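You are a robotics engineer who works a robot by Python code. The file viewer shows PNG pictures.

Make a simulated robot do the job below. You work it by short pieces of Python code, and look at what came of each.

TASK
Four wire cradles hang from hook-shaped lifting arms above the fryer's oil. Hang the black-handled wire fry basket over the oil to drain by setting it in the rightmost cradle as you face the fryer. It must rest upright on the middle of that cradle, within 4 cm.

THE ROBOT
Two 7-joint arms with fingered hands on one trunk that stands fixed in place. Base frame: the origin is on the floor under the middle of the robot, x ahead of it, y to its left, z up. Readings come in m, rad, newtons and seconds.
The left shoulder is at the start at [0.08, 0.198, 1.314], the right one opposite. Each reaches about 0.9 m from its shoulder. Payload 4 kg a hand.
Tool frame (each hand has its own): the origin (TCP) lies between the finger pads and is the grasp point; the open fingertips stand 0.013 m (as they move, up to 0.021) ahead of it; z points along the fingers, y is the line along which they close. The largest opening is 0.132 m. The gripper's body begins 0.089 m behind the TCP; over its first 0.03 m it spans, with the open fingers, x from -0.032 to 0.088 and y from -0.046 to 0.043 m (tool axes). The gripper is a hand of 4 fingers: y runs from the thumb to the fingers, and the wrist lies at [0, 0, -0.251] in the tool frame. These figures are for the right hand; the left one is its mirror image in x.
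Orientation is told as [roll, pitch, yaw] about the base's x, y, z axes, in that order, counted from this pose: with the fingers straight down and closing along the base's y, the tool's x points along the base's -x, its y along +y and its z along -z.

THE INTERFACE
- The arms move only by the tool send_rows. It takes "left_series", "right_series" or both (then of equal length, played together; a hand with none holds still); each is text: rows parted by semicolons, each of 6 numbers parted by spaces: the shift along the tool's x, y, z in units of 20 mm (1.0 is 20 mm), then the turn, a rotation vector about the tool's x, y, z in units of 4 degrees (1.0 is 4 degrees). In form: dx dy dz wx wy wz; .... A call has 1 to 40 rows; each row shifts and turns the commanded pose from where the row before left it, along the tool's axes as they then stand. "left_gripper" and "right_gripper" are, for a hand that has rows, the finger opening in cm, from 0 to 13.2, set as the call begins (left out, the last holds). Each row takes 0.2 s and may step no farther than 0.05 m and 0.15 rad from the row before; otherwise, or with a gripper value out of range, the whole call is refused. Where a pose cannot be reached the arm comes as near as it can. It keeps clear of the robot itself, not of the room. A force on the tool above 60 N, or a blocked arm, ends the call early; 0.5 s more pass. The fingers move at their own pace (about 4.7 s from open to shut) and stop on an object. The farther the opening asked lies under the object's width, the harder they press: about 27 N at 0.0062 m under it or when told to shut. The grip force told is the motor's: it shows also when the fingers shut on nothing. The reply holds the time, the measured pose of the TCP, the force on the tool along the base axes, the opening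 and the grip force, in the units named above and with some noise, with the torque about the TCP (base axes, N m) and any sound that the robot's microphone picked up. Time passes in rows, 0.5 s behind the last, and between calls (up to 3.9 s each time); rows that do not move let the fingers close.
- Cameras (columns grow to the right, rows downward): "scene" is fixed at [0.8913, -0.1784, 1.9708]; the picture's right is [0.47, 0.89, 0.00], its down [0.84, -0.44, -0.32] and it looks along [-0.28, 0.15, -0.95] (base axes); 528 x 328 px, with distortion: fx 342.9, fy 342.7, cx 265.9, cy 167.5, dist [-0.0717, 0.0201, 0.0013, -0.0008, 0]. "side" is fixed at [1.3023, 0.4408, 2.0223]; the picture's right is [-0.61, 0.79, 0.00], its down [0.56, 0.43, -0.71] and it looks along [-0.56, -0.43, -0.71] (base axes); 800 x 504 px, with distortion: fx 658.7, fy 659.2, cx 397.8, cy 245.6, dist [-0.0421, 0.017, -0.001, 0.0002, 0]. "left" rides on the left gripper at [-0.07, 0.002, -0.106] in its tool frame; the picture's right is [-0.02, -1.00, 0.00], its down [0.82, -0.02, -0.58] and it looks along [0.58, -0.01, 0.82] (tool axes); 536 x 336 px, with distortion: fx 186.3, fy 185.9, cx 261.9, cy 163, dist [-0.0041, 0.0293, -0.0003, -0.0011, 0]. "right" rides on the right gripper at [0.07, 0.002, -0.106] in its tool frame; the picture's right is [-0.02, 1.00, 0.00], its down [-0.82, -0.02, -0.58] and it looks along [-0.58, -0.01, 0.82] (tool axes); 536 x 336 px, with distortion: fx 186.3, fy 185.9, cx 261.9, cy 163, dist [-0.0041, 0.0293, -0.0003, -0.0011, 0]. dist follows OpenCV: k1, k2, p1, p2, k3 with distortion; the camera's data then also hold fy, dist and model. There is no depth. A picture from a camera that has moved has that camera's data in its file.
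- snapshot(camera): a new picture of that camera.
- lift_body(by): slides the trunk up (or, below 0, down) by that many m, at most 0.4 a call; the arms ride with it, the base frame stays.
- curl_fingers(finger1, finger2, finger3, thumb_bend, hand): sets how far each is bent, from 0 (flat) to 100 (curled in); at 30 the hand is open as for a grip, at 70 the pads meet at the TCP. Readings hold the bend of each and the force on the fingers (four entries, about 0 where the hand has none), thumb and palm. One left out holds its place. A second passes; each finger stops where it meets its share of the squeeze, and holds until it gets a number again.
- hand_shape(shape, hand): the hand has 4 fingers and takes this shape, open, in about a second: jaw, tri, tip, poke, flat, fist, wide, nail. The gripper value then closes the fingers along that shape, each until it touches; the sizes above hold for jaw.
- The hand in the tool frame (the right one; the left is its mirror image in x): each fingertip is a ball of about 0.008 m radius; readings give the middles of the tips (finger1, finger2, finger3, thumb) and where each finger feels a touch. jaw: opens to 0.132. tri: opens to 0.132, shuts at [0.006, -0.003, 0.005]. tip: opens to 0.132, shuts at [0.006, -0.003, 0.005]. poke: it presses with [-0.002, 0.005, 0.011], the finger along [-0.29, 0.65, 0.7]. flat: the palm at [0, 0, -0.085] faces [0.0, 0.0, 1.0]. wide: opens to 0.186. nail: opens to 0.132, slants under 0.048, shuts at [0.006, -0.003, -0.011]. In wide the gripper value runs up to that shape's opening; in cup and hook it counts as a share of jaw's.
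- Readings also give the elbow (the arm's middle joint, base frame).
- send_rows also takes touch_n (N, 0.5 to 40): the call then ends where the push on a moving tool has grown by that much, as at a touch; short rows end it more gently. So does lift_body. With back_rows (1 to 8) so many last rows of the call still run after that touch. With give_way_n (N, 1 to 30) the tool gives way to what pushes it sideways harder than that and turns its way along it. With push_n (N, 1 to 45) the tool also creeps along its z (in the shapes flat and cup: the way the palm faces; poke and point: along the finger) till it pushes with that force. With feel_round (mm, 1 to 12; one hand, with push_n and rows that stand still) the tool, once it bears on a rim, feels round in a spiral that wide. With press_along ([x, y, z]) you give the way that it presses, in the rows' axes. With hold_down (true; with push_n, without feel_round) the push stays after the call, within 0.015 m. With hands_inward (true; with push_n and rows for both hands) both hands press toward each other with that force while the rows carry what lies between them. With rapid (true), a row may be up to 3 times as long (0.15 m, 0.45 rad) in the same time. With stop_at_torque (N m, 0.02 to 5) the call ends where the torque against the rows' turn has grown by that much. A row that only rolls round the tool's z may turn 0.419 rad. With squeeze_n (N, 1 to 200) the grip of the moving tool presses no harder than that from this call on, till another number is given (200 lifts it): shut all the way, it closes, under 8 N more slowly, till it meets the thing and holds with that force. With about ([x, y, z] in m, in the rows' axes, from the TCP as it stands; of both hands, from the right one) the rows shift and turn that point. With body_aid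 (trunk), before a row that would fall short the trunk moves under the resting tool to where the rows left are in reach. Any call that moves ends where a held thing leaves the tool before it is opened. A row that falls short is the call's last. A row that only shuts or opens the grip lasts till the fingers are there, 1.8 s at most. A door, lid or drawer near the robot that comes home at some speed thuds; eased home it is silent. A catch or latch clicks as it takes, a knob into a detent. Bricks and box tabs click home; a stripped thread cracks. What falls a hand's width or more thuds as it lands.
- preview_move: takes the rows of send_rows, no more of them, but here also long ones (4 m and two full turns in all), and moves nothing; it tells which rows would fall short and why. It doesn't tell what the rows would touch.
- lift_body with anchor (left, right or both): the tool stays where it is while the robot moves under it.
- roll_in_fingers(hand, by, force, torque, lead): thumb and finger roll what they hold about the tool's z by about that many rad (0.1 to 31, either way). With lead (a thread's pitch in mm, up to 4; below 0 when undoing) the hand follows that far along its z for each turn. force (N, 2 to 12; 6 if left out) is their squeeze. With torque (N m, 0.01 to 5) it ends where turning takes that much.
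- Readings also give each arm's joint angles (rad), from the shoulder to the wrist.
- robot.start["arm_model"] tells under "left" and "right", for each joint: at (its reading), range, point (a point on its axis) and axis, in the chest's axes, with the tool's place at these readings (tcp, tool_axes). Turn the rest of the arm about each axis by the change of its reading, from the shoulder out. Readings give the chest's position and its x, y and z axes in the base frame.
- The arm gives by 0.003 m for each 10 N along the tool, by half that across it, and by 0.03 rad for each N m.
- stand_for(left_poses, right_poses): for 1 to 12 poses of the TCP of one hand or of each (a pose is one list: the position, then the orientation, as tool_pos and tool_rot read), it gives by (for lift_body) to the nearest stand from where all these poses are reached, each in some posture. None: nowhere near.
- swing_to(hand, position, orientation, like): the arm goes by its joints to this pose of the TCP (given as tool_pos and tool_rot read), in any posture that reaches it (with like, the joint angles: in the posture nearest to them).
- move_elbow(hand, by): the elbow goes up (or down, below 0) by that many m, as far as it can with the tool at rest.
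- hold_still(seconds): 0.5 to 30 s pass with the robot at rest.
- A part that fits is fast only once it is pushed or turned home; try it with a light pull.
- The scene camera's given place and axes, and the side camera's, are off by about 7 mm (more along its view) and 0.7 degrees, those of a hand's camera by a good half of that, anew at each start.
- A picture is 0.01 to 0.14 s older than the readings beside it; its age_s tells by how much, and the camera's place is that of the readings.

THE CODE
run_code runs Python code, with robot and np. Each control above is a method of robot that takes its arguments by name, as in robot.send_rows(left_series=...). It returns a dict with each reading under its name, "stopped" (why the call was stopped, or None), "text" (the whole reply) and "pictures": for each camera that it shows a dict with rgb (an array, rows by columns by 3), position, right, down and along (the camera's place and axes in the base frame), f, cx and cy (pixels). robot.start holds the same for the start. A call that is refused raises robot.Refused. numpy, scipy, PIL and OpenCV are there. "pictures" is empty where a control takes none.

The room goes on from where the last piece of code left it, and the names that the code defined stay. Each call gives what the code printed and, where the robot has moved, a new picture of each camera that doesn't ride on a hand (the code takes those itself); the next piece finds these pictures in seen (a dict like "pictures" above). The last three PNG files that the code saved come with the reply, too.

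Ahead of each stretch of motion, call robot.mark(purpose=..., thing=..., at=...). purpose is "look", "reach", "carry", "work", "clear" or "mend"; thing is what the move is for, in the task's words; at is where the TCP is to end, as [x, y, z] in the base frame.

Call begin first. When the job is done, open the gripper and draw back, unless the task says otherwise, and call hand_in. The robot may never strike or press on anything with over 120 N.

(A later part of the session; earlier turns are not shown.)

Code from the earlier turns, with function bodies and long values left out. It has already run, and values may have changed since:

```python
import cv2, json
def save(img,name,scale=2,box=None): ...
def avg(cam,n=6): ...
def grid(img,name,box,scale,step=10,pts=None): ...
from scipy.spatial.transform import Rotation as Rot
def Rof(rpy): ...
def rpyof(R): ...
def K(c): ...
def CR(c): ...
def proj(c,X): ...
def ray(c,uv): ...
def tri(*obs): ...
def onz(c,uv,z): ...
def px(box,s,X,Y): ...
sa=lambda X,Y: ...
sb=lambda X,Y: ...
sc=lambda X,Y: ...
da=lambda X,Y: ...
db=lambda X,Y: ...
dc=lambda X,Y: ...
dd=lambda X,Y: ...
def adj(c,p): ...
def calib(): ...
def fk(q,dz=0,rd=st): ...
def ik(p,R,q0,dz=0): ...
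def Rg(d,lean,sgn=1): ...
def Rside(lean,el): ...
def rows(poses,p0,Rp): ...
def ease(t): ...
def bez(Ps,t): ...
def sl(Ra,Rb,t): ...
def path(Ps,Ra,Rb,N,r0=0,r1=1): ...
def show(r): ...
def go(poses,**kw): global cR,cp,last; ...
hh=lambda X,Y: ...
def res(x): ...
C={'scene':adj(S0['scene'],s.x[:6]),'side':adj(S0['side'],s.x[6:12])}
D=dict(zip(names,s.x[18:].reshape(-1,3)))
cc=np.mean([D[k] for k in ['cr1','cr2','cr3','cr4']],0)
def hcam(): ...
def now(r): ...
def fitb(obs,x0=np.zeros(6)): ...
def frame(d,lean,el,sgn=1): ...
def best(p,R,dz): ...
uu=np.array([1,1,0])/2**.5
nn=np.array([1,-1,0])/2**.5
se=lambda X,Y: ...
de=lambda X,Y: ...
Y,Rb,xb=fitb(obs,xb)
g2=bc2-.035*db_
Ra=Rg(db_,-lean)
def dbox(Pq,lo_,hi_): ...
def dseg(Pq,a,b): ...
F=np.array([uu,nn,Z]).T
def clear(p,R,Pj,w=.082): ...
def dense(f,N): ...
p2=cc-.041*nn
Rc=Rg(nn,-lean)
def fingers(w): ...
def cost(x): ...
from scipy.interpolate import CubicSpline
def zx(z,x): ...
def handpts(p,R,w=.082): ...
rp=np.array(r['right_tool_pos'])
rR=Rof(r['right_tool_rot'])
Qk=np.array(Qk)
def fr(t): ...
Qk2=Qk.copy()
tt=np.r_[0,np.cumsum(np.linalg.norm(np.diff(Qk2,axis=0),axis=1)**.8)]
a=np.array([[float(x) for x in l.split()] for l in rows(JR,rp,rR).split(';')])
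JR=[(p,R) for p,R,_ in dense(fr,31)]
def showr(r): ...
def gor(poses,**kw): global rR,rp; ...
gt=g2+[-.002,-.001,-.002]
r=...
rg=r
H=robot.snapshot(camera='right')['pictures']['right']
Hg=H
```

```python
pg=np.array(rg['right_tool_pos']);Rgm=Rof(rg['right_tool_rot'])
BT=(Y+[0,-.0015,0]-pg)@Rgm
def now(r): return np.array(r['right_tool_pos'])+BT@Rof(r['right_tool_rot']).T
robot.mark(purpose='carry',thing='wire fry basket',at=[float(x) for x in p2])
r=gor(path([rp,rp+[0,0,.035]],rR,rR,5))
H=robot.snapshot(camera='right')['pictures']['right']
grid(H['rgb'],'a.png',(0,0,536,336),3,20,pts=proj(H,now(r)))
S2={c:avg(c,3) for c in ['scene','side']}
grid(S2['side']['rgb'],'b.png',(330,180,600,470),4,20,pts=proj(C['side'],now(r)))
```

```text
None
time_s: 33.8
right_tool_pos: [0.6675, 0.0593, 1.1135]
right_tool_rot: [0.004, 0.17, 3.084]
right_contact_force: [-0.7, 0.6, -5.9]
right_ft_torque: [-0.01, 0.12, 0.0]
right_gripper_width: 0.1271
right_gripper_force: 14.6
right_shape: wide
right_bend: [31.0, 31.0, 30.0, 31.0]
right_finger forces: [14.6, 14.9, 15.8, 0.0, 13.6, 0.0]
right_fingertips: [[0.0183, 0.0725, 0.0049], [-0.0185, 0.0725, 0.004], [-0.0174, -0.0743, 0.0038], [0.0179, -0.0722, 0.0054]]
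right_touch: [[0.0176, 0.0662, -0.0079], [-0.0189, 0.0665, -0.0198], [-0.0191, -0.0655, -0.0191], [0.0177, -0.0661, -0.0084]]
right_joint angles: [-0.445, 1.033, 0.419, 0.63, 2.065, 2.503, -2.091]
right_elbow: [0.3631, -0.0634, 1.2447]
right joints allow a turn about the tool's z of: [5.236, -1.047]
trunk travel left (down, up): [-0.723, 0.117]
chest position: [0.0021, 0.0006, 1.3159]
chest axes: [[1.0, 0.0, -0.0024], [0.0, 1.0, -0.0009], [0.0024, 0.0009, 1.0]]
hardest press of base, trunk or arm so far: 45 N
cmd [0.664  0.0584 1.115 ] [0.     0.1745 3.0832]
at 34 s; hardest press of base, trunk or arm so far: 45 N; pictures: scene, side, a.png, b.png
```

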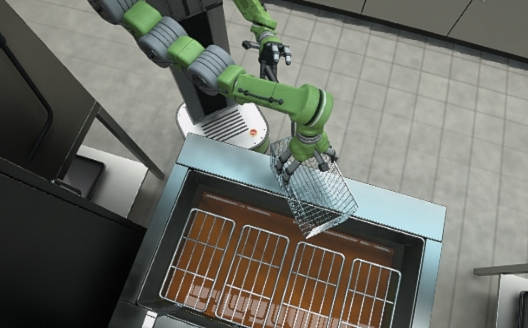

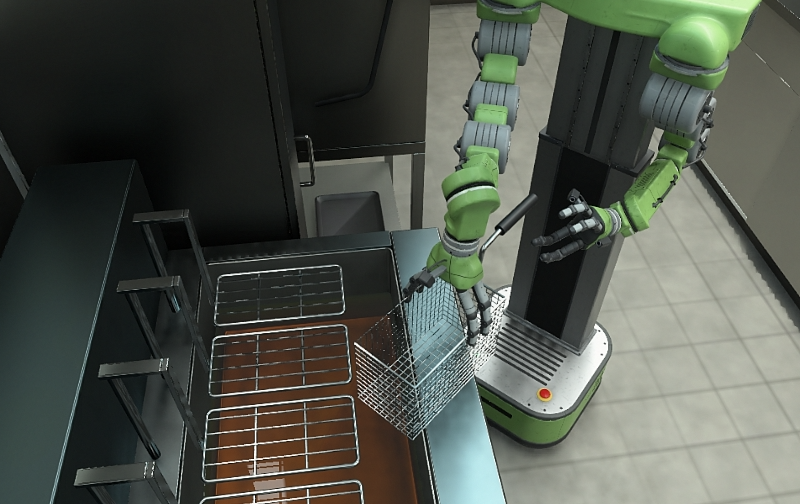

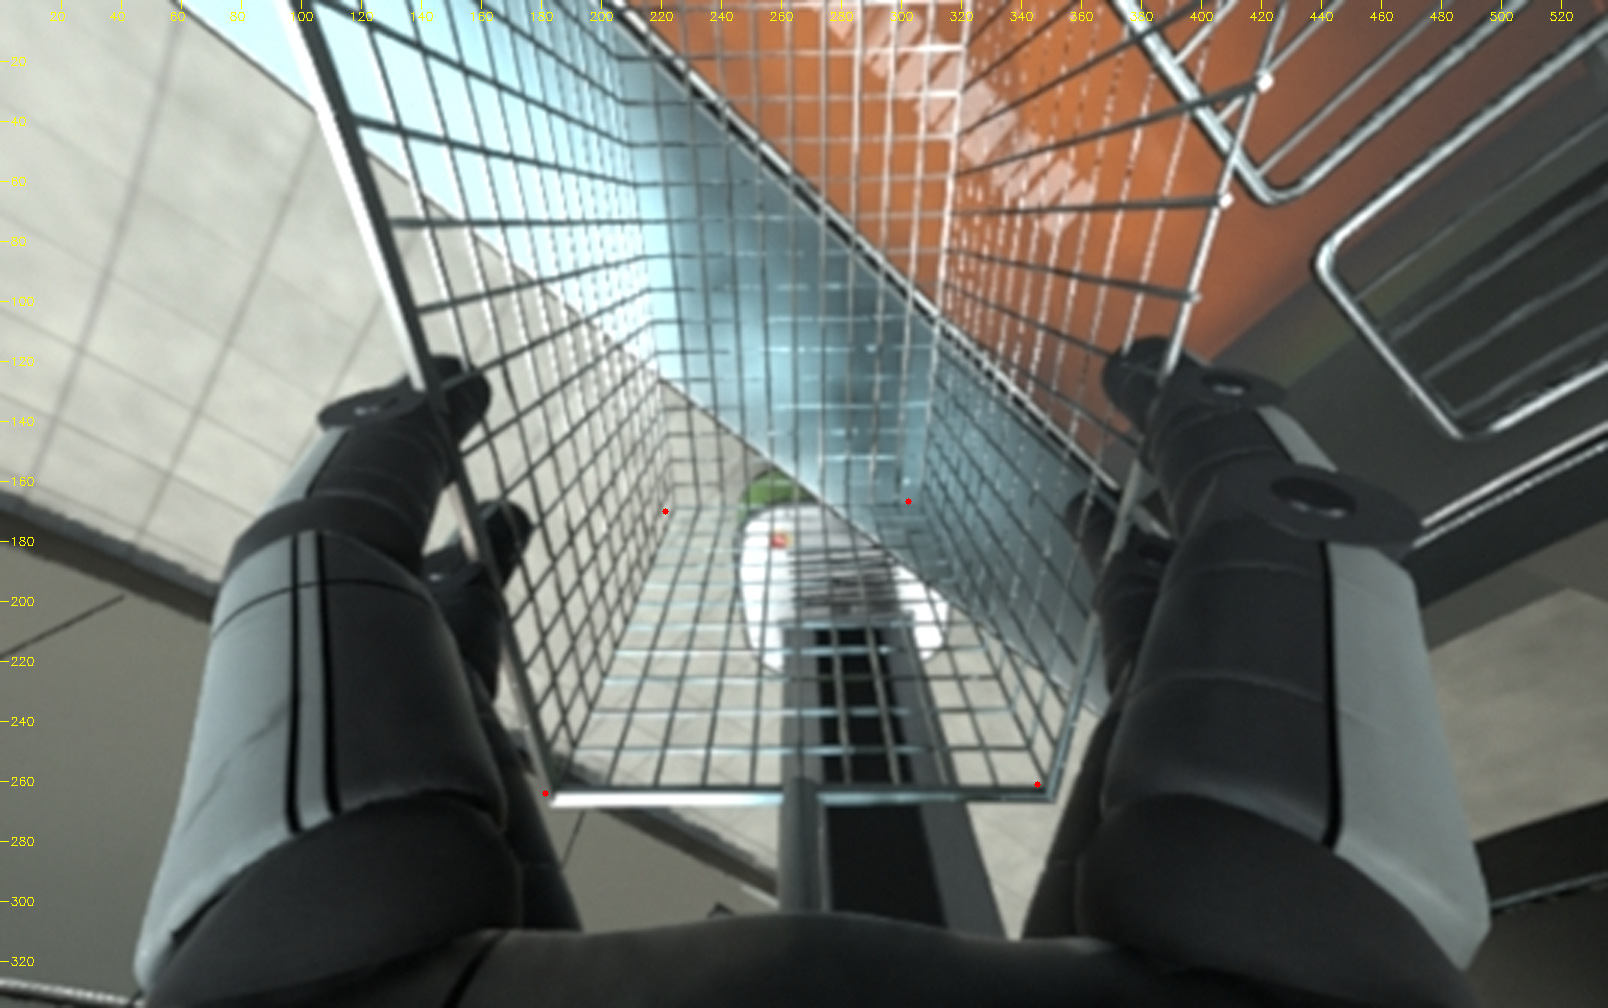

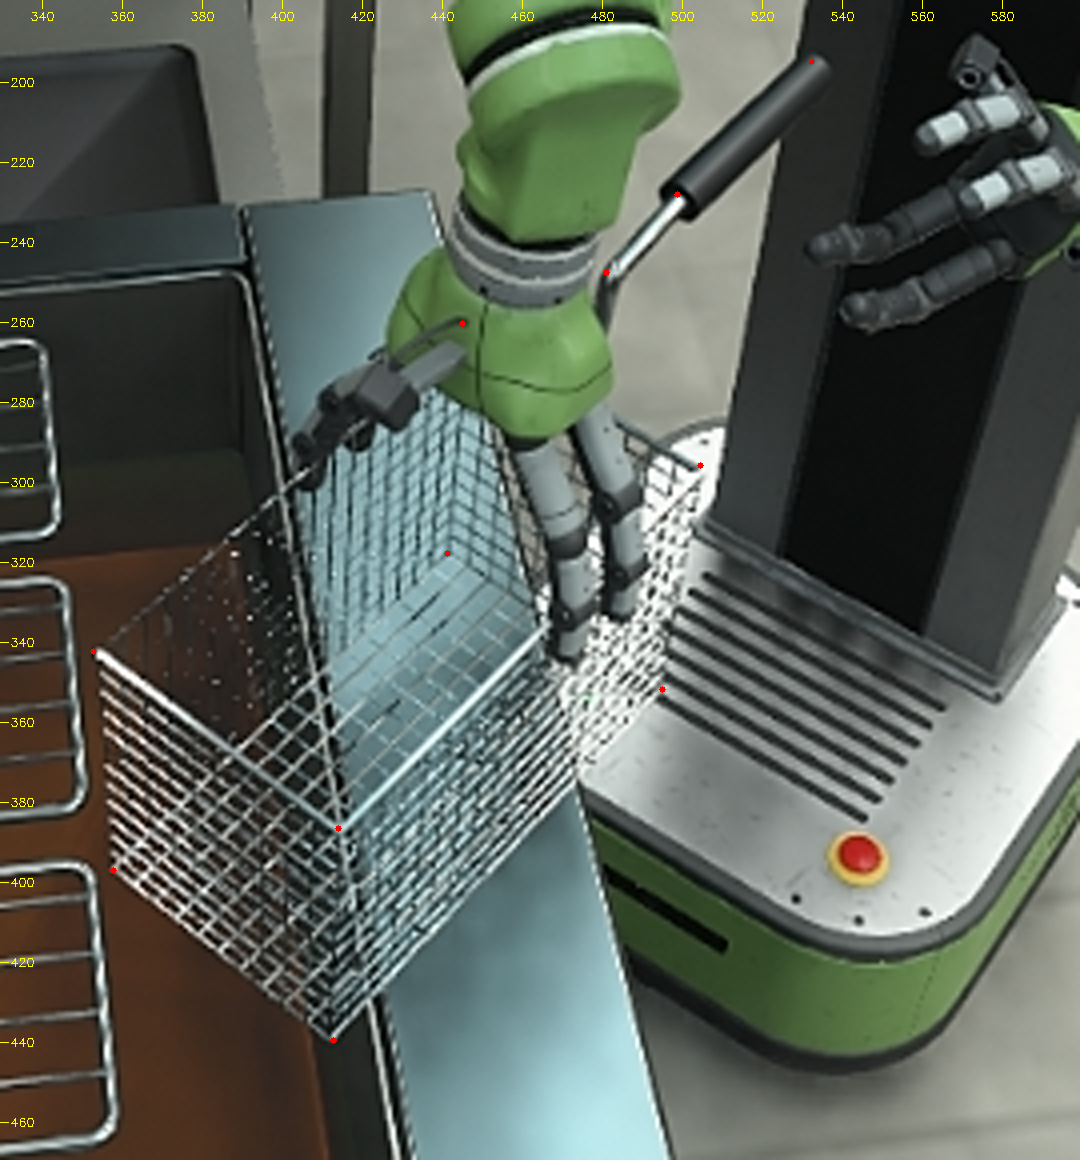

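```python
r=robot.hold_still(seconds=0.6);showr(r)
H2=robot.snapshot(camera='right')['pictures']['right']
def flow(Ha,Hb,ptsl):
    a=cv2.cvtColor(Ha['rgb'],cv2.COLOR_RGB2GRAY);b=cv2.cvtColor(Hb['rgb'],cv2.COLOR_RGB2GRAY)
    p=np.array(ptsl,np.float32).reshape(-1,1,2)/3
    q,s,e=cv2.calcOpticalFlowPyrLK(a,b,p,None,winSize=(13,13),maxLevel=1);return (q-p)[:,0]
fp=[(390,222),(358,122),(1226,202),(1195,297),(555,797),(730,798)]
print(flow(H,Hg,fp));print(flow(H,H2,fp))
```

```text
None
time_s: 34.4
right_tool_pos: [0.6674, 0.0591, 1.1135]
right_tool_rot: [0.004, 0.17, 3.084]
right_contact_force: [-0.5, 0.5, -5.8]
right_mean force: [-0.48, 0.07, -5.81]
right_ft_torque: [0.01, 0.09, 0.0]
right_gripper_width: 0.1271
right_gripper_force: 15.0
right_shape: wide
right_bend: [31.0, 31.0, 30.0, 31.0]
right_finger forces: [14.7, 15.0, 15.9, 0.1, 13.7, 0.1]
right_fingertips: [[0.0183, 0.0725, 0.0049], [-0.0185, 0.0725, 0.004], [-0.0174, -0.0743, 0.0038], [0.0179, -0.0722, 0.0054]]
right_touch: [[0.0178, 0.066, -0.0081], [-0.019, 0.0655, -0.0195], [-0.019, -0.0655, -0.0189], [0.018, -0.066, -0.0078]]
right_joint angles: [-0.445, 1.031, 0.419, 0.63, 2.065, 2.503, -2.091]
right_elbow: [0.3631, -0.0634, 1.2447]
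trunk travel left (down, up): [-0.723, 0.117]
chest position: [0.0021, 0.0006, 1.3159]
chest axes: [[1.0, 0.0, -0.0024], [0.0, 1.0, -0.0009], [0.0024, 0.0009, 1.0]]
hardest press of base, trunk or arm so far: 45 N
[[-3.152  -0.1472]
 [-3.4063 -1.1048]
 [ 3.2679 -0.3579]
 [ 2.9571  0.4892]
 [-1.0314  4.7574]
 [-9.589   4.5497]]
[[ -0.0912  -0.1897]
 [  0.1805  -0.0249]
 [ -0.       0.0524]
 [  0.0758  -0.1339]
 [  0.4517   0.0009]
 [-10.0537  -0.054 ]]
at 34 s; hardest press of base, trunk or arm so far: 45 N; pictures: scene, side
```

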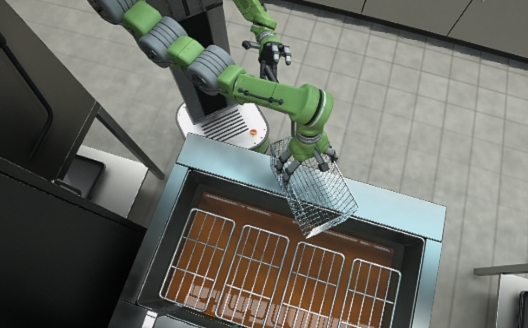

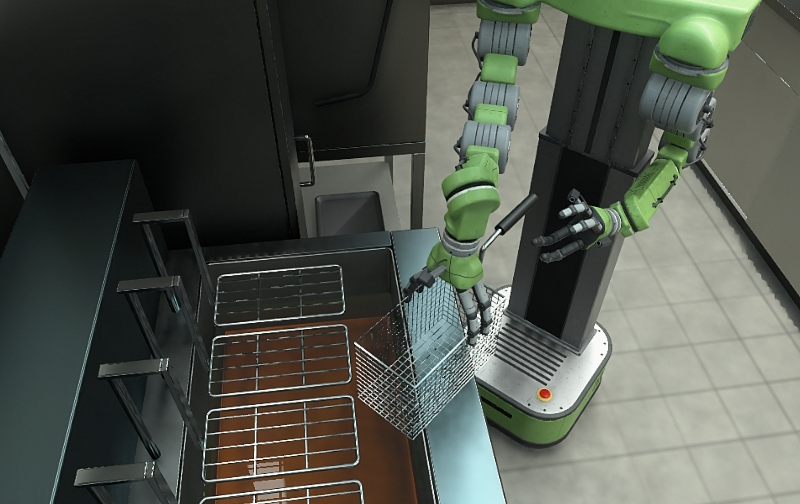

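```python
Qz=Rot.from_euler('z',-45+3.35,degrees=True).as_matrix()
Rc=Qz@rR
cT=BT[3:7].mean(0)
p2=cc-.007*nn-Rc@cT; p2[2]=1.103
print(p2)
PS=path([rp,rp+[-.015,-.03,.045],p2-.05*nn+.03*uu+[0,0,.04],p2+[-.003,0,.025]],rR,Rc,17,.05,.9)
for p,R in PS:
    W=p+BT@R.T;print(p,round((W@nn).max(),3),round(W[:,2].min(),3))
t=robot.preview_move(right_series=rows(PS,rp,rR))['text'];print(t)
if t.startswith('every'):
    robot.mark(purpose='carry',thing='wire fry basket',at=[float(x) for x in p2])
    r=gor(PS)
H=robot.snapshot(camera='right')['pictures']['right']
crp=np.array([D[k] for k in ['cr1','cr2','cr3','cr4']])
grid(H['rgb'],'a.png',(0,0,536,336),3,20,pts=proj(H,np.vstack([now(r),crp])))
S2={c:avg(c,3) for c in ['scene','side']}
grid(S2['side']['rgb'],'b.png',(120,90,450,350),4,20,pts=proj(C['side'],now(r)))
grid(S2['scene']['rgb'],'c.png',(110,120,290,328),5,20,pts=proj(C['scene'],now(r)))
```

```text
[ 0.6947 -0.2894  1.103 ]
[0.6636 0.0574 1.1163] 0.592 0.963
[0.6625 0.054  1.1199] 0.595 0.966
[0.6612 0.0465 1.1249] 0.601 0.971
[0.6603 0.0334 1.1304] 0.611 0.977
[0.6601 0.0134 1.1357] 0.628 0.982
[ 0.661  -0.0138  1.1399] 0.649 0.986
[ 0.6631 -0.0474  1.1427] 0.676 0.989
[ 0.6662 -0.0855  1.144 ] 0.705 0.99
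[ 0.6701 -0.1257  1.1437] 0.735 0.99
[ 0.6744 -0.1651  1.1422] 0.765 0.989
[ 0.6787 -0.2009  1.1399] 0.791 0.986
[ 0.6827 -0.2312  1.1371] 0.812 0.984
[ 0.686  -0.2548  1.1342] 0.829 0.981
[ 0.6886 -0.2715  1.1317] 0.84 0.978
[ 0.6903 -0.282   1.1297] 0.848 0.976
[ 0.6914 -0.2876  1.1284] 0.853 0.975
[ 0.6917 -0.2894  1.128 ] 0.854 0.974
every row is in reach
right fingertips at the last pose, as now bent (base frame): [[0.655, -0.353, 1.126], [0.629, -0.329, 1.121], [0.733, -0.225, 1.121], [0.757, -0.251, 1.126]]
None
time_s: 38.9
right_tool_pos: [0.6923, -0.2896, 1.1273]
right_tool_rot: [-0.002, 0.17, 2.356]
right_contact_force: [-0.8, -0.2, -4.9]
right_ft_torque: [0.09, 0.09, -0.01]
right_gripper_width: 0.1267
right_gripper_force: 15.2
right_shape: wide
right_bend: [31.0, 31.0, 31.0, 32.0]
right_finger forces: [15.0, 15.7, 15.7, 0.0, 15.1, 0.0]
right_fingertips: [[0.0183, 0.0725, 0.0049], [-0.0185, 0.0725, 0.004], [-0.0181, -0.0734, 0.0045], [0.0179, -0.0722, 0.0054]]
right_touch: [[0.0187, 0.0666, -0.0086], [-0.0186, 0.0662, -0.0192], [-0.0194, -0.0663, -0.0183], [0.0176, -0.0662, -0.0075]]
right_joint angles: [0.105, 0.915, 0.745, 0.414, 2.037, 2.506, -1.927]
right_elbow: [0.3756, -0.2265, 1.2609]
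right joints allow a turn about the tool's z of: [5.236, -1.222]
trunk travel left (down, up): [-0.723, 0.117]
chest position: [0.0033, -0.0001, 1.3144]
chest axes: [[1.0, 0.0, -0.0025], [0.0, 1.0, 0.0006], [0.0025, -0.0006, 1.0]]
hardest press of base, trunk or arm so far: 45 N
cmd [ 0.6917 -0.2894  1.128 ] [0.     0.1745 2.3562]
at 39 s; hardest press of base, trunk or arm so far: 45 N; pictures: scene, side, a.png, b.png, c.png
```

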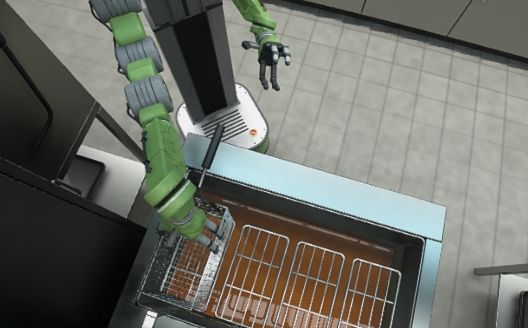

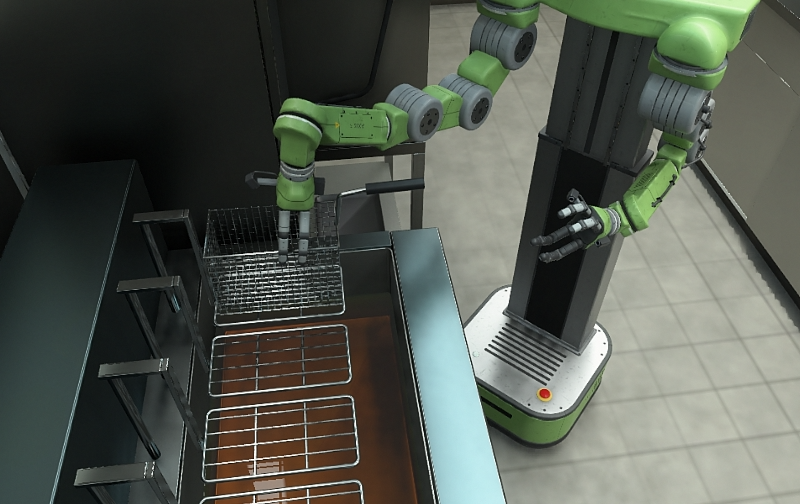

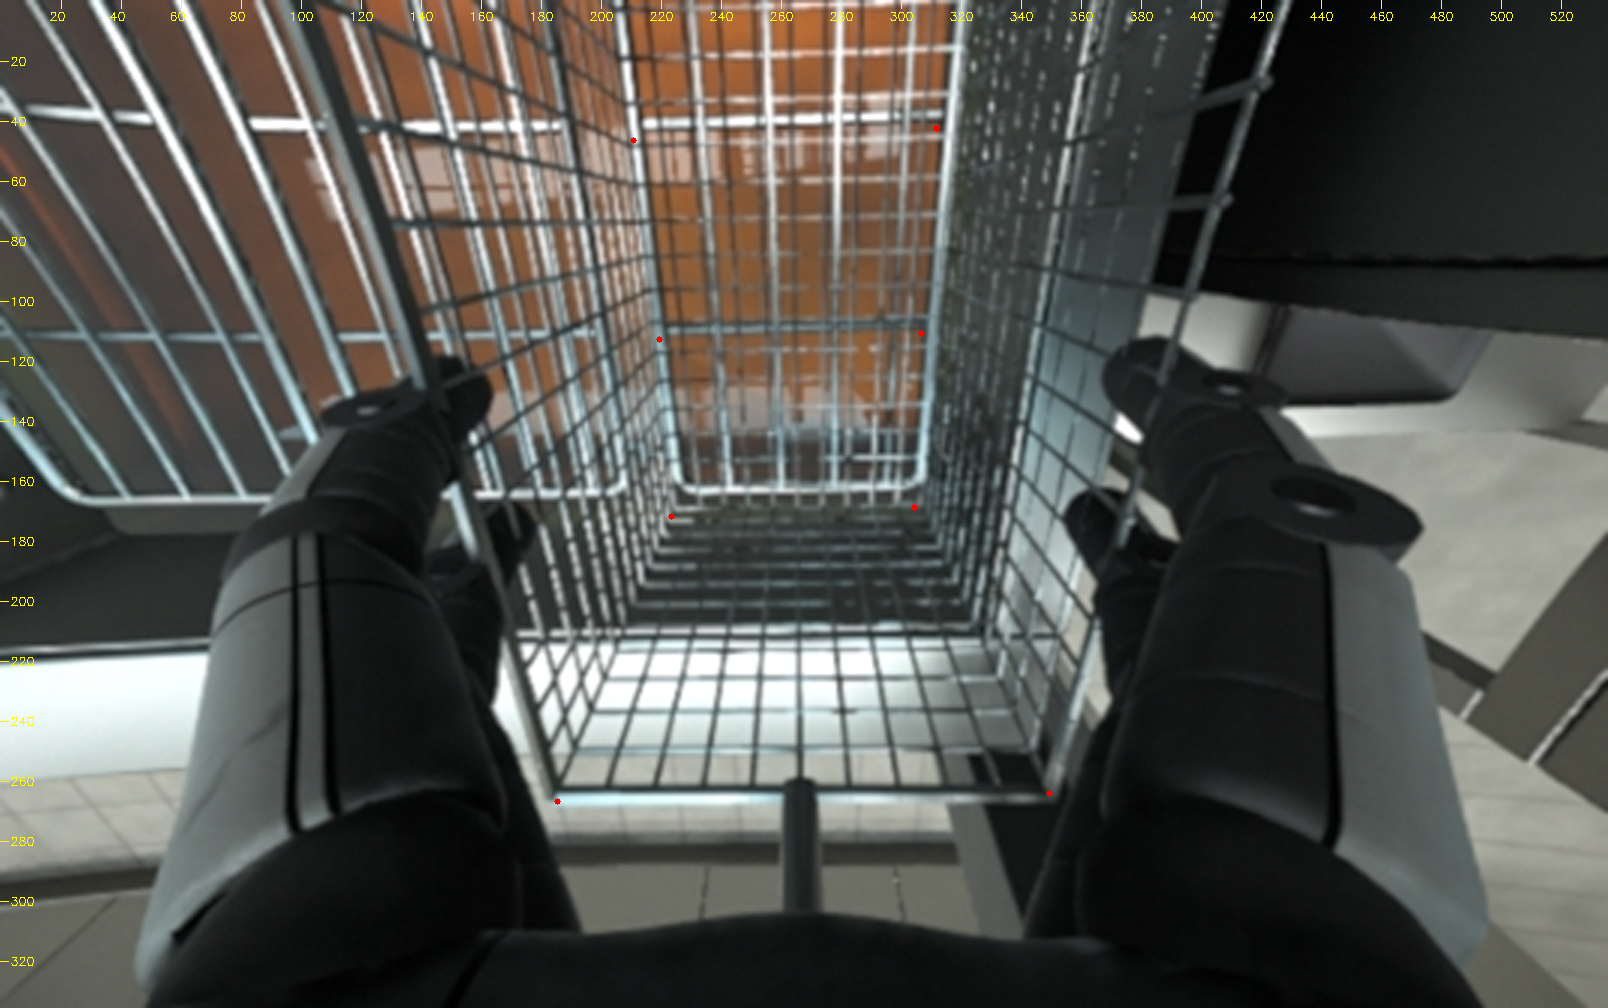

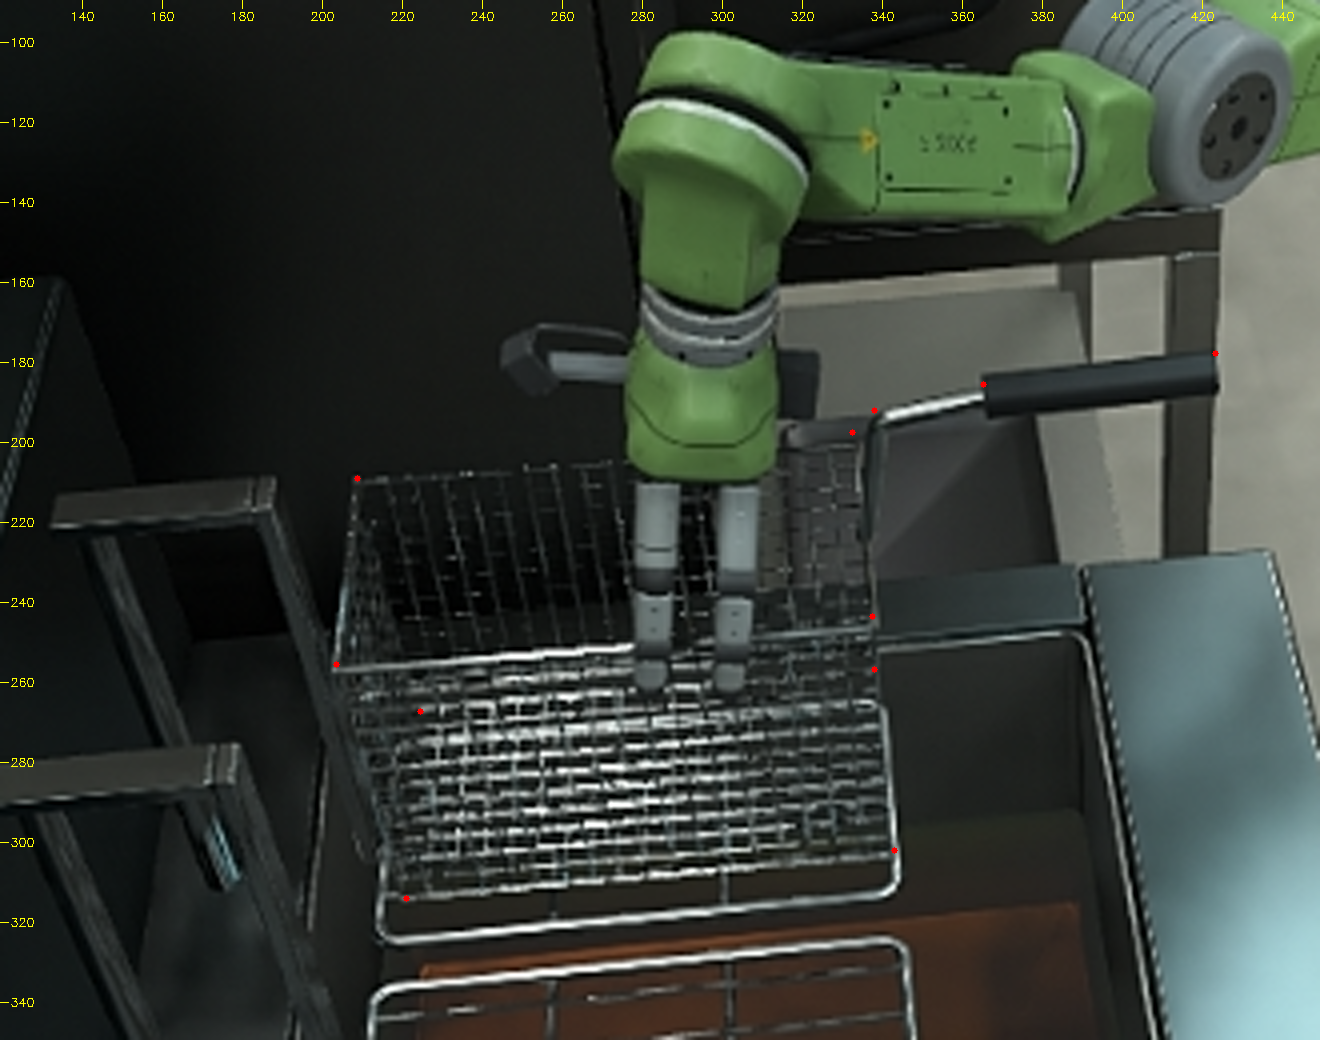

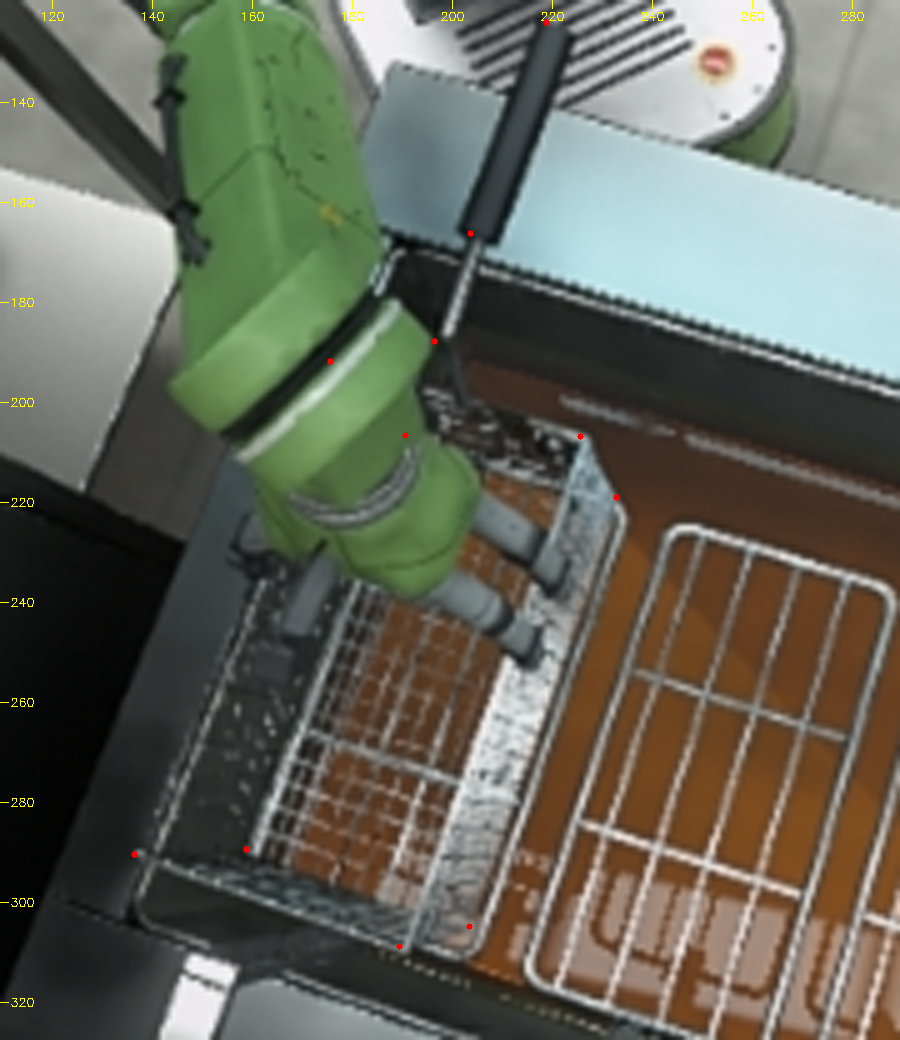

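```python
tg=rp+.004*nn;tg[2]=1.095
r=gor([(bez([rp,rp+.004*nn+[0,0,-.012],tg],i/8),rR) for i in range(1,9)],touch_n=5)
H=robot.snapshot(camera='right')['pictures']['right']
grid(H['rgb'],'a.png',(0,0,536,336),3,20)
S2={c:avg(c,3) for c in ['scene','side']}
grid(S2['side']['rgb'],'b.png',(120,90,450,350),4,20)
```

```text
stopped in row 8 (right hand): the force on the tool changed by as much as was asked; the commanded pose now lies on the row's line, as far along as the tool got
time_s: 41.1
right_tool_pos: [0.6959, -0.2913, 1.1049]
right_tool_rot: [-0.005, 0.166, 2.356]
right_contact_force: [0.7, 0.1, -3.9]
right_ft_torque: [0.19, 0.14, -0.02]
right_gripper_width: 0.1262
right_gripper_force: 15.2
right_shape: wide
right_bend: [31.0, 31.0, 31.0, 32.0]
right_finger forces: [15.8, 14.9, 15.3, 0.0, 15.8, 0.1]
right_fingertips: [[0.0183, 0.0725, 0.0049], [-0.0178, 0.0744, 0.0041], [-0.0181, -0.0734, 0.0045], [0.0193, -0.0721, 0.0048]]
right_touch: [[0.0176, 0.0662, -0.0083], [-0.0188, 0.0661, -0.0192], [-0.0191, -0.0661, -0.0183], [0.019, -0.0665, -0.0082]]
right_joint angles: [0.108, 0.887, 0.698, 0.459, 2.08, 2.456, -1.888]
right_elbow: [0.3783, -0.2316, 1.2471]
right joints allow a turn about the tool's z of: [5.236, -1.222]
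trunk travel left (down, up): [-0.724, 0.116]
chest position: [0.0031, -0.0001, 1.3144]
chest axes: [[1.0, 0.0, -0.0024], [0.0, 1.0, 0.0006], [0.0024, -0.0006, 1.0]]
hardest press of base, trunk or arm so far: 45 N
stopped in row 8 (right hand): the force on the tool changed by as much as was asked; the commanded pose now lies on the row's line, as far along as the tool got
cmd [ 0.6959 -0.2913  1.1049] [-0.005  0.166  2.356]
at 41 s; hardest press of base, trunk or arm so far: 45 N; pictures: scene, side, a.png, b.png
```

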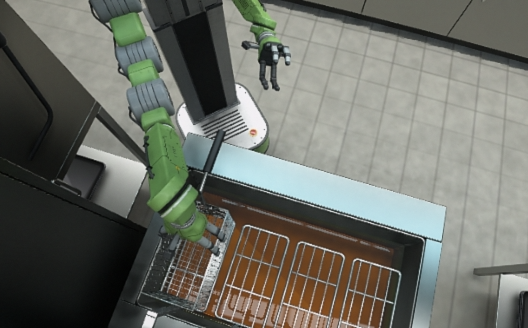

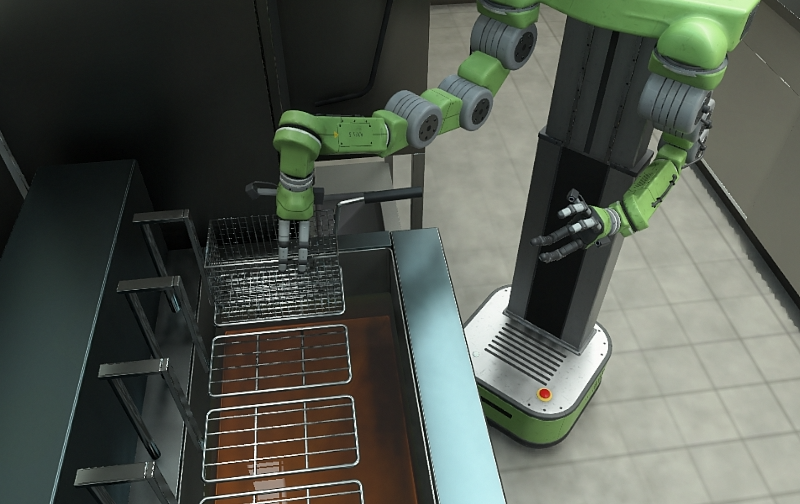

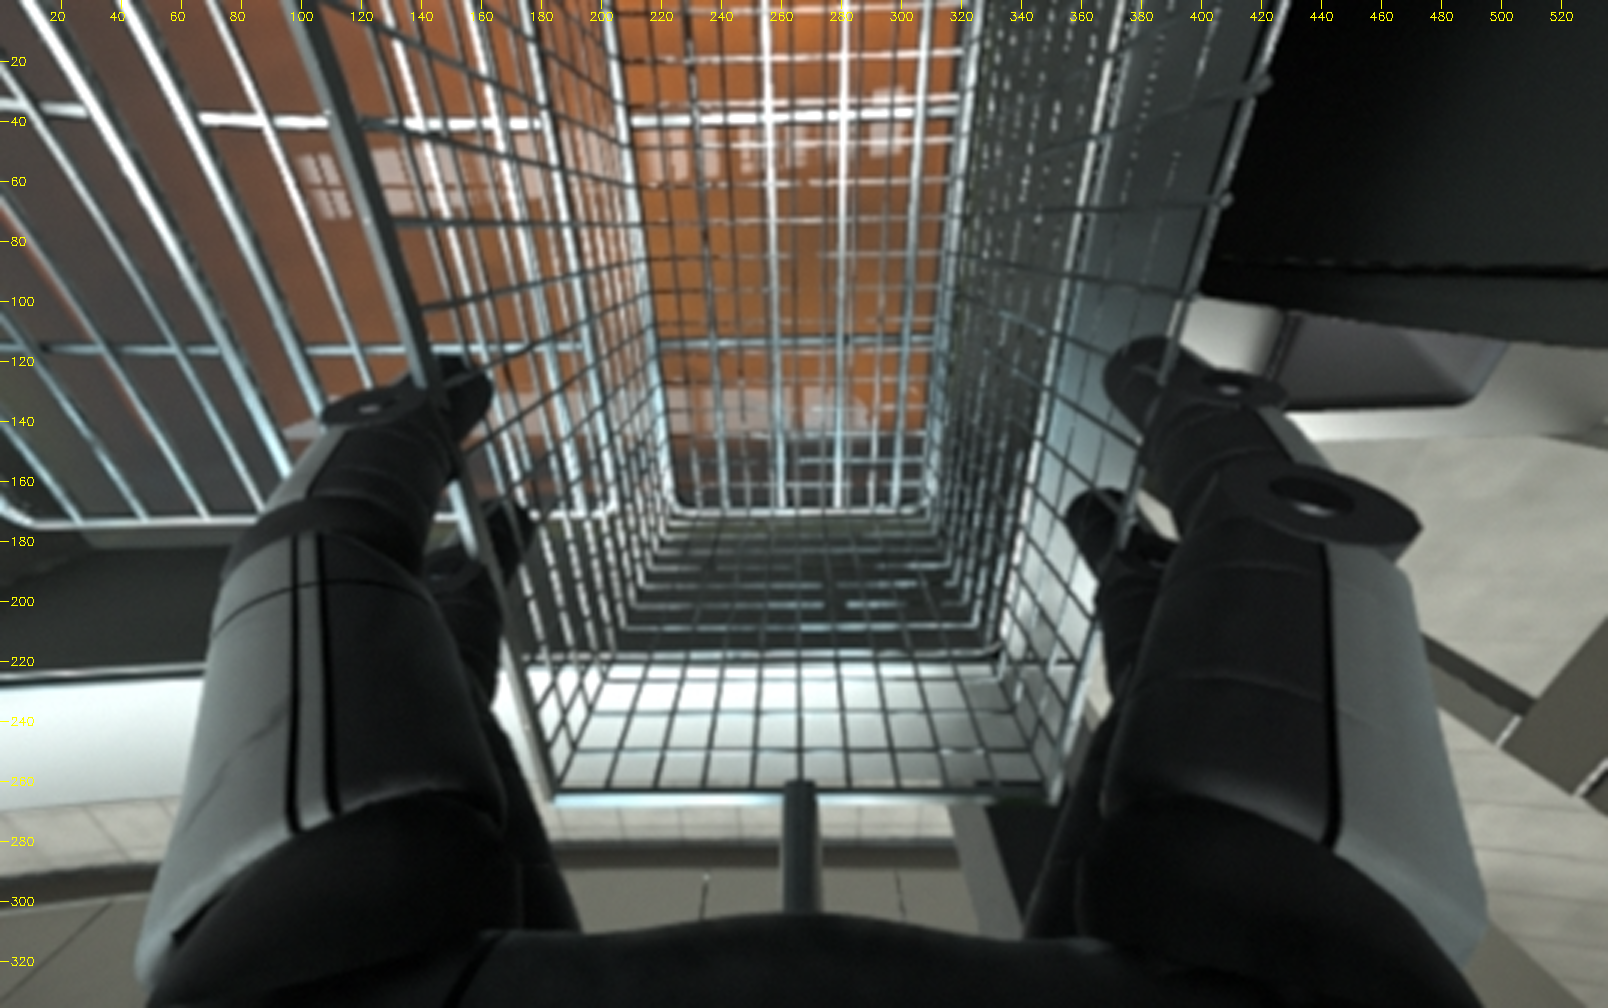

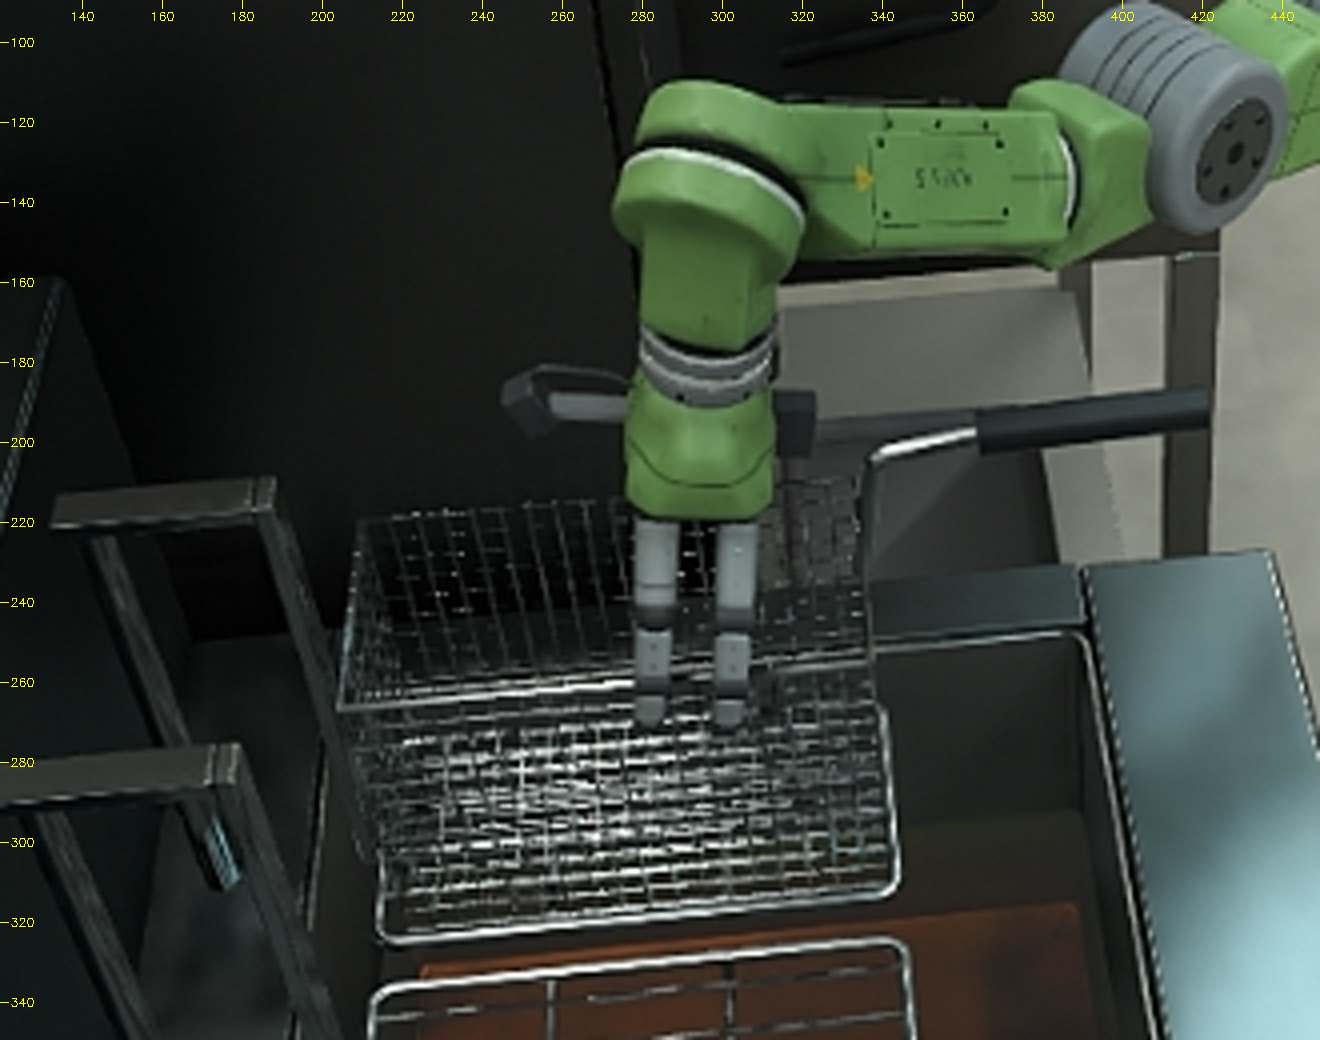

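```python
Yf=now(r)
p1=rp+[0,0,-.003]
pe=np.array([.62,-.275,1.335]);Re=Rot.from_rotvec(np.array([0,-1,0])*np.radians(48)).as_matrix()@rR
RET=path([p1,p1+[0,0,.12],p1+[-.01,0,.2],pe],rR,Re,13,.2,1)
t=robot.preview_move(right_series=rows([(p1,rR)]+RET,rp,rR))['text'];print(t)
q=np.array(r['right_joint angles']);ok=t.startswith('every')
for p,R in RET:
    q,e=ik(p,R,q);Pj=fk(q)[2];h=handpts(p,R,.1);arm=np.vstack([np.linspace(Pj[i],Pj[i+1],6) for i in (2,3,4)])
    c=(dseg(h,Yf[0],Yf[2])-.011,dseg(arm,Yf[0],Yf[2])-.075,(h@uu).min());print(p,np.round(c,3),round(e,3))
    ok&=c[0]>.01 and c[1]>.03 and c[2]>.1
if ok:
    robot.mark(purpose='clear',thing='wire fry basket',at=[float(x) for x in pe])
    r=gor([(p1,rR)]*5+RET,right_gripper=16.5)
    S2={c:avg(c,4) for c in ['scene','side']}
    grid(S2['side']['rgb'],'b.png',(170,160,450,350),5,20)
    grid(S2['scene']['rgb'],'c.png',(110,120,290,328),5,20)
```

```text
every row is in reach
right fingertips at the last pose, as now bent (base frame): [[0.596, -0.337, 1.305], [0.581, -0.314, 1.281], [0.65, -0.209, 1.358], [0.663, -0.236, 1.381]]
[ 0.6959 -0.2913  1.1079] [0.022 0.049 0.186] 0.0
[ 0.6958 -0.2913  1.1244] [0.029 0.059 0.186] 0.0
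[ 0.6952 -0.2913  1.1484] [0.046 0.074 0.185] 0.0
[ 0.6938 -0.2911  1.177 ] [0.047 0.088 0.183] 0.0
[ 0.691  -0.2907  1.2074] [0.05  0.101 0.179] 0.0
[ 0.6861 -0.2899  1.2371] [0.054 0.112 0.174] 0.0
[ 0.6786 -0.2885  1.2641] [0.064 0.12  0.167] 0.0
[ 0.6686 -0.2864  1.2872] [0.075 0.125 0.143] 0.0
[ 0.6566 -0.2837  1.3055] [0.085 0.128 0.12 ] 0.0
[ 0.6438 -0.2808  1.319 ] [0.092 0.13  0.099] 0.0
[ 0.6319 -0.2779  1.3281] [0.098 0.133 0.083] 0.0
[ 0.6233 -0.2758  1.3333] [0.101 0.135 0.072] 0.0
[ 0.62  -0.275  1.335] [0.102 0.136 0.068] 0.0
at 41 s; hardest press of base, trunk or arm so far: 45 N; pictures: scene, side
```

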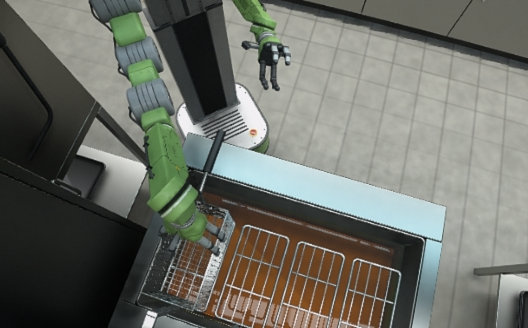

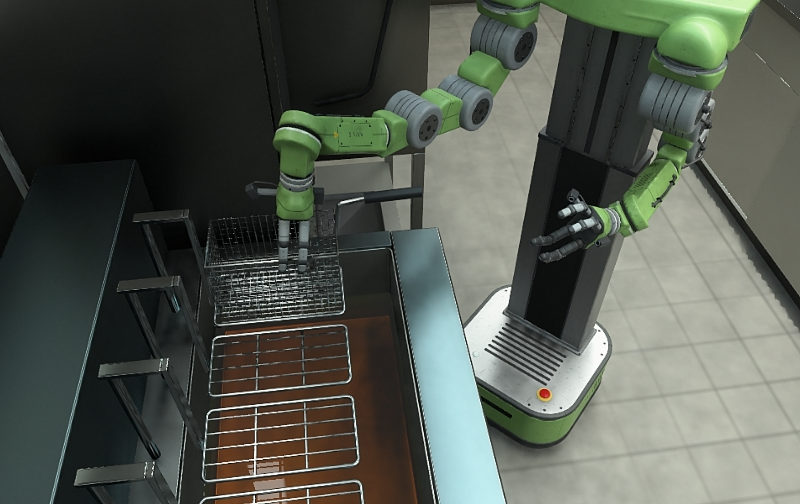

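```python
pe=np.array([.615,-.26,1.36])
RET=path([p1,p1+[0,0,.12],p1+[-.01,0,.22],pe],rR,Re,13,.2,1)
t=robot.preview_move(right_series=rows([(p1,rR)]+RET,rp,rR))['text'];print(t)
cab=min(dbox(handpts(p,R,.1)@F,[-1,.64,0],[.1,1.5,2.2]) for p,R in RET);print(cab)
if t.startswith('every') and cab>.04:
    robot.mark(purpose='clear',thing='wire fry basket',at=[float(x) for x in pe])
    r=gor([(p1,rR)]*5+RET,right_gripper=16.5)
    S2={c:avg(c,4) for c in ['scene','side']}
    grid(S2['side']['rgb'],'b.png',(170,160,450,350),5,20)
    grid(S2['scene']['rgb'],'c.png',(110,120,290,328),5,20)
```

```text
every row is in reach
right fingertips at the last pose, as now bent (base frame): [[0.591, -0.322, 1.33], [0.577, -0.299, 1.306], [0.645, -0.194, 1.383], [0.658, -0.22, 1.406]]
0.03955914158203348
at 41 s; hardest press of base, trunk or arm so far: 45 N; pictures: scene, side
```

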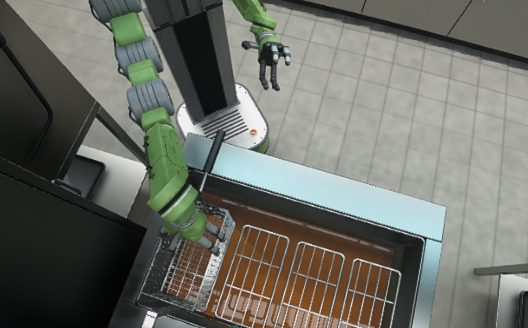

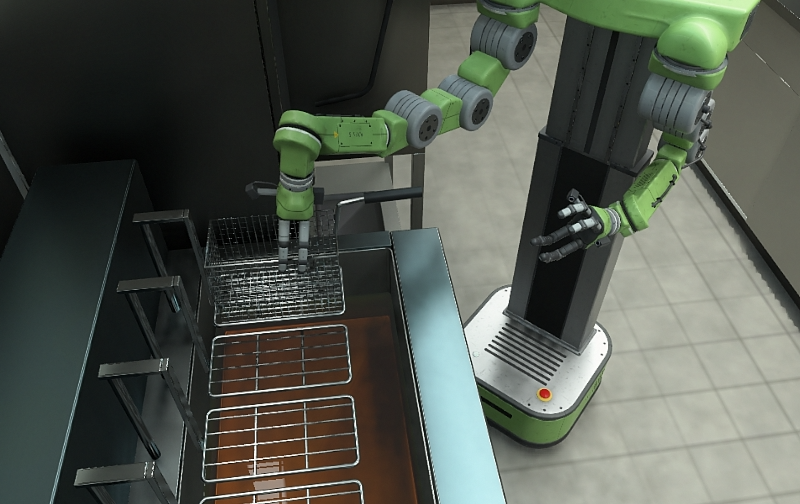

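```python
robot.mark(purpose='clear',thing='wire fry basket',at=[float(x) for x in pe])
r=gor([(p1,rR)]*5+RET,right_gripper=16.5)
S2={c:avg(c,4) for c in ['scene','side']}
grid(S2['side']['rgb'],'b.png',(170,160,450,350),5,20)
grid(S2['scene']['rgb'],'c.png',(110,120,290,328),5,20)
H=robot.snapshot(camera='right')['pictures']['right']
grid(H['rgb'],'a.png',(0,0,536,336),3,20)
```

```text
None
time_s: 45.5
right_tool_pos: [0.6134, -0.2587, 1.3597]
right_tool_rot: [-0.739, 0.693, 2.034]
right_contact_force: [0.5, -0.6, 0.6]
right_ft_torque: [-0.01, -0.02, 0.01]
right_gripper_width: 0.1659
right_gripper_force: 0.1
right_shape: wide
right_bend: [14.0, 14.0, 14.0, 5.0]
right_finger forces: [0.0, 0.0, 0.0, 0.0, 0.0, 0.1]
right_fingertips: [[0.0182, 0.0909, -0.0058], [-0.0179, 0.0908, -0.0065], [-0.0177, -0.0912, -0.0047], [0.0188, -0.0911, -0.0061]]
right_joint angles: [0.091, 0.34, 1.379, 1.166, 2.121, 2.485, -1.847]
right_elbow: [0.2979, -0.2157, 1.2184]
right joints allow a turn about the tool's z of: [5.061, -1.222]
trunk travel left (down, up): [-0.724, 0.116]
chest position: [0.0008, -0.0008, 1.3149]
chest axes: [[1.0, 0.0, -0.0009], [0.0, 1.0, 0.0001], [0.0009, -0.0001, 1.0]]
hardest press of base, trunk or arm so far: 45 N
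cmd [ 0.615 -0.26   1.36 ] [-0.7472  0.6799  2.0287]
at 46 s; hardest press of base, trunk or arm so far: 45 N; pictures: scene, side, b.png, c.png, a.png
```

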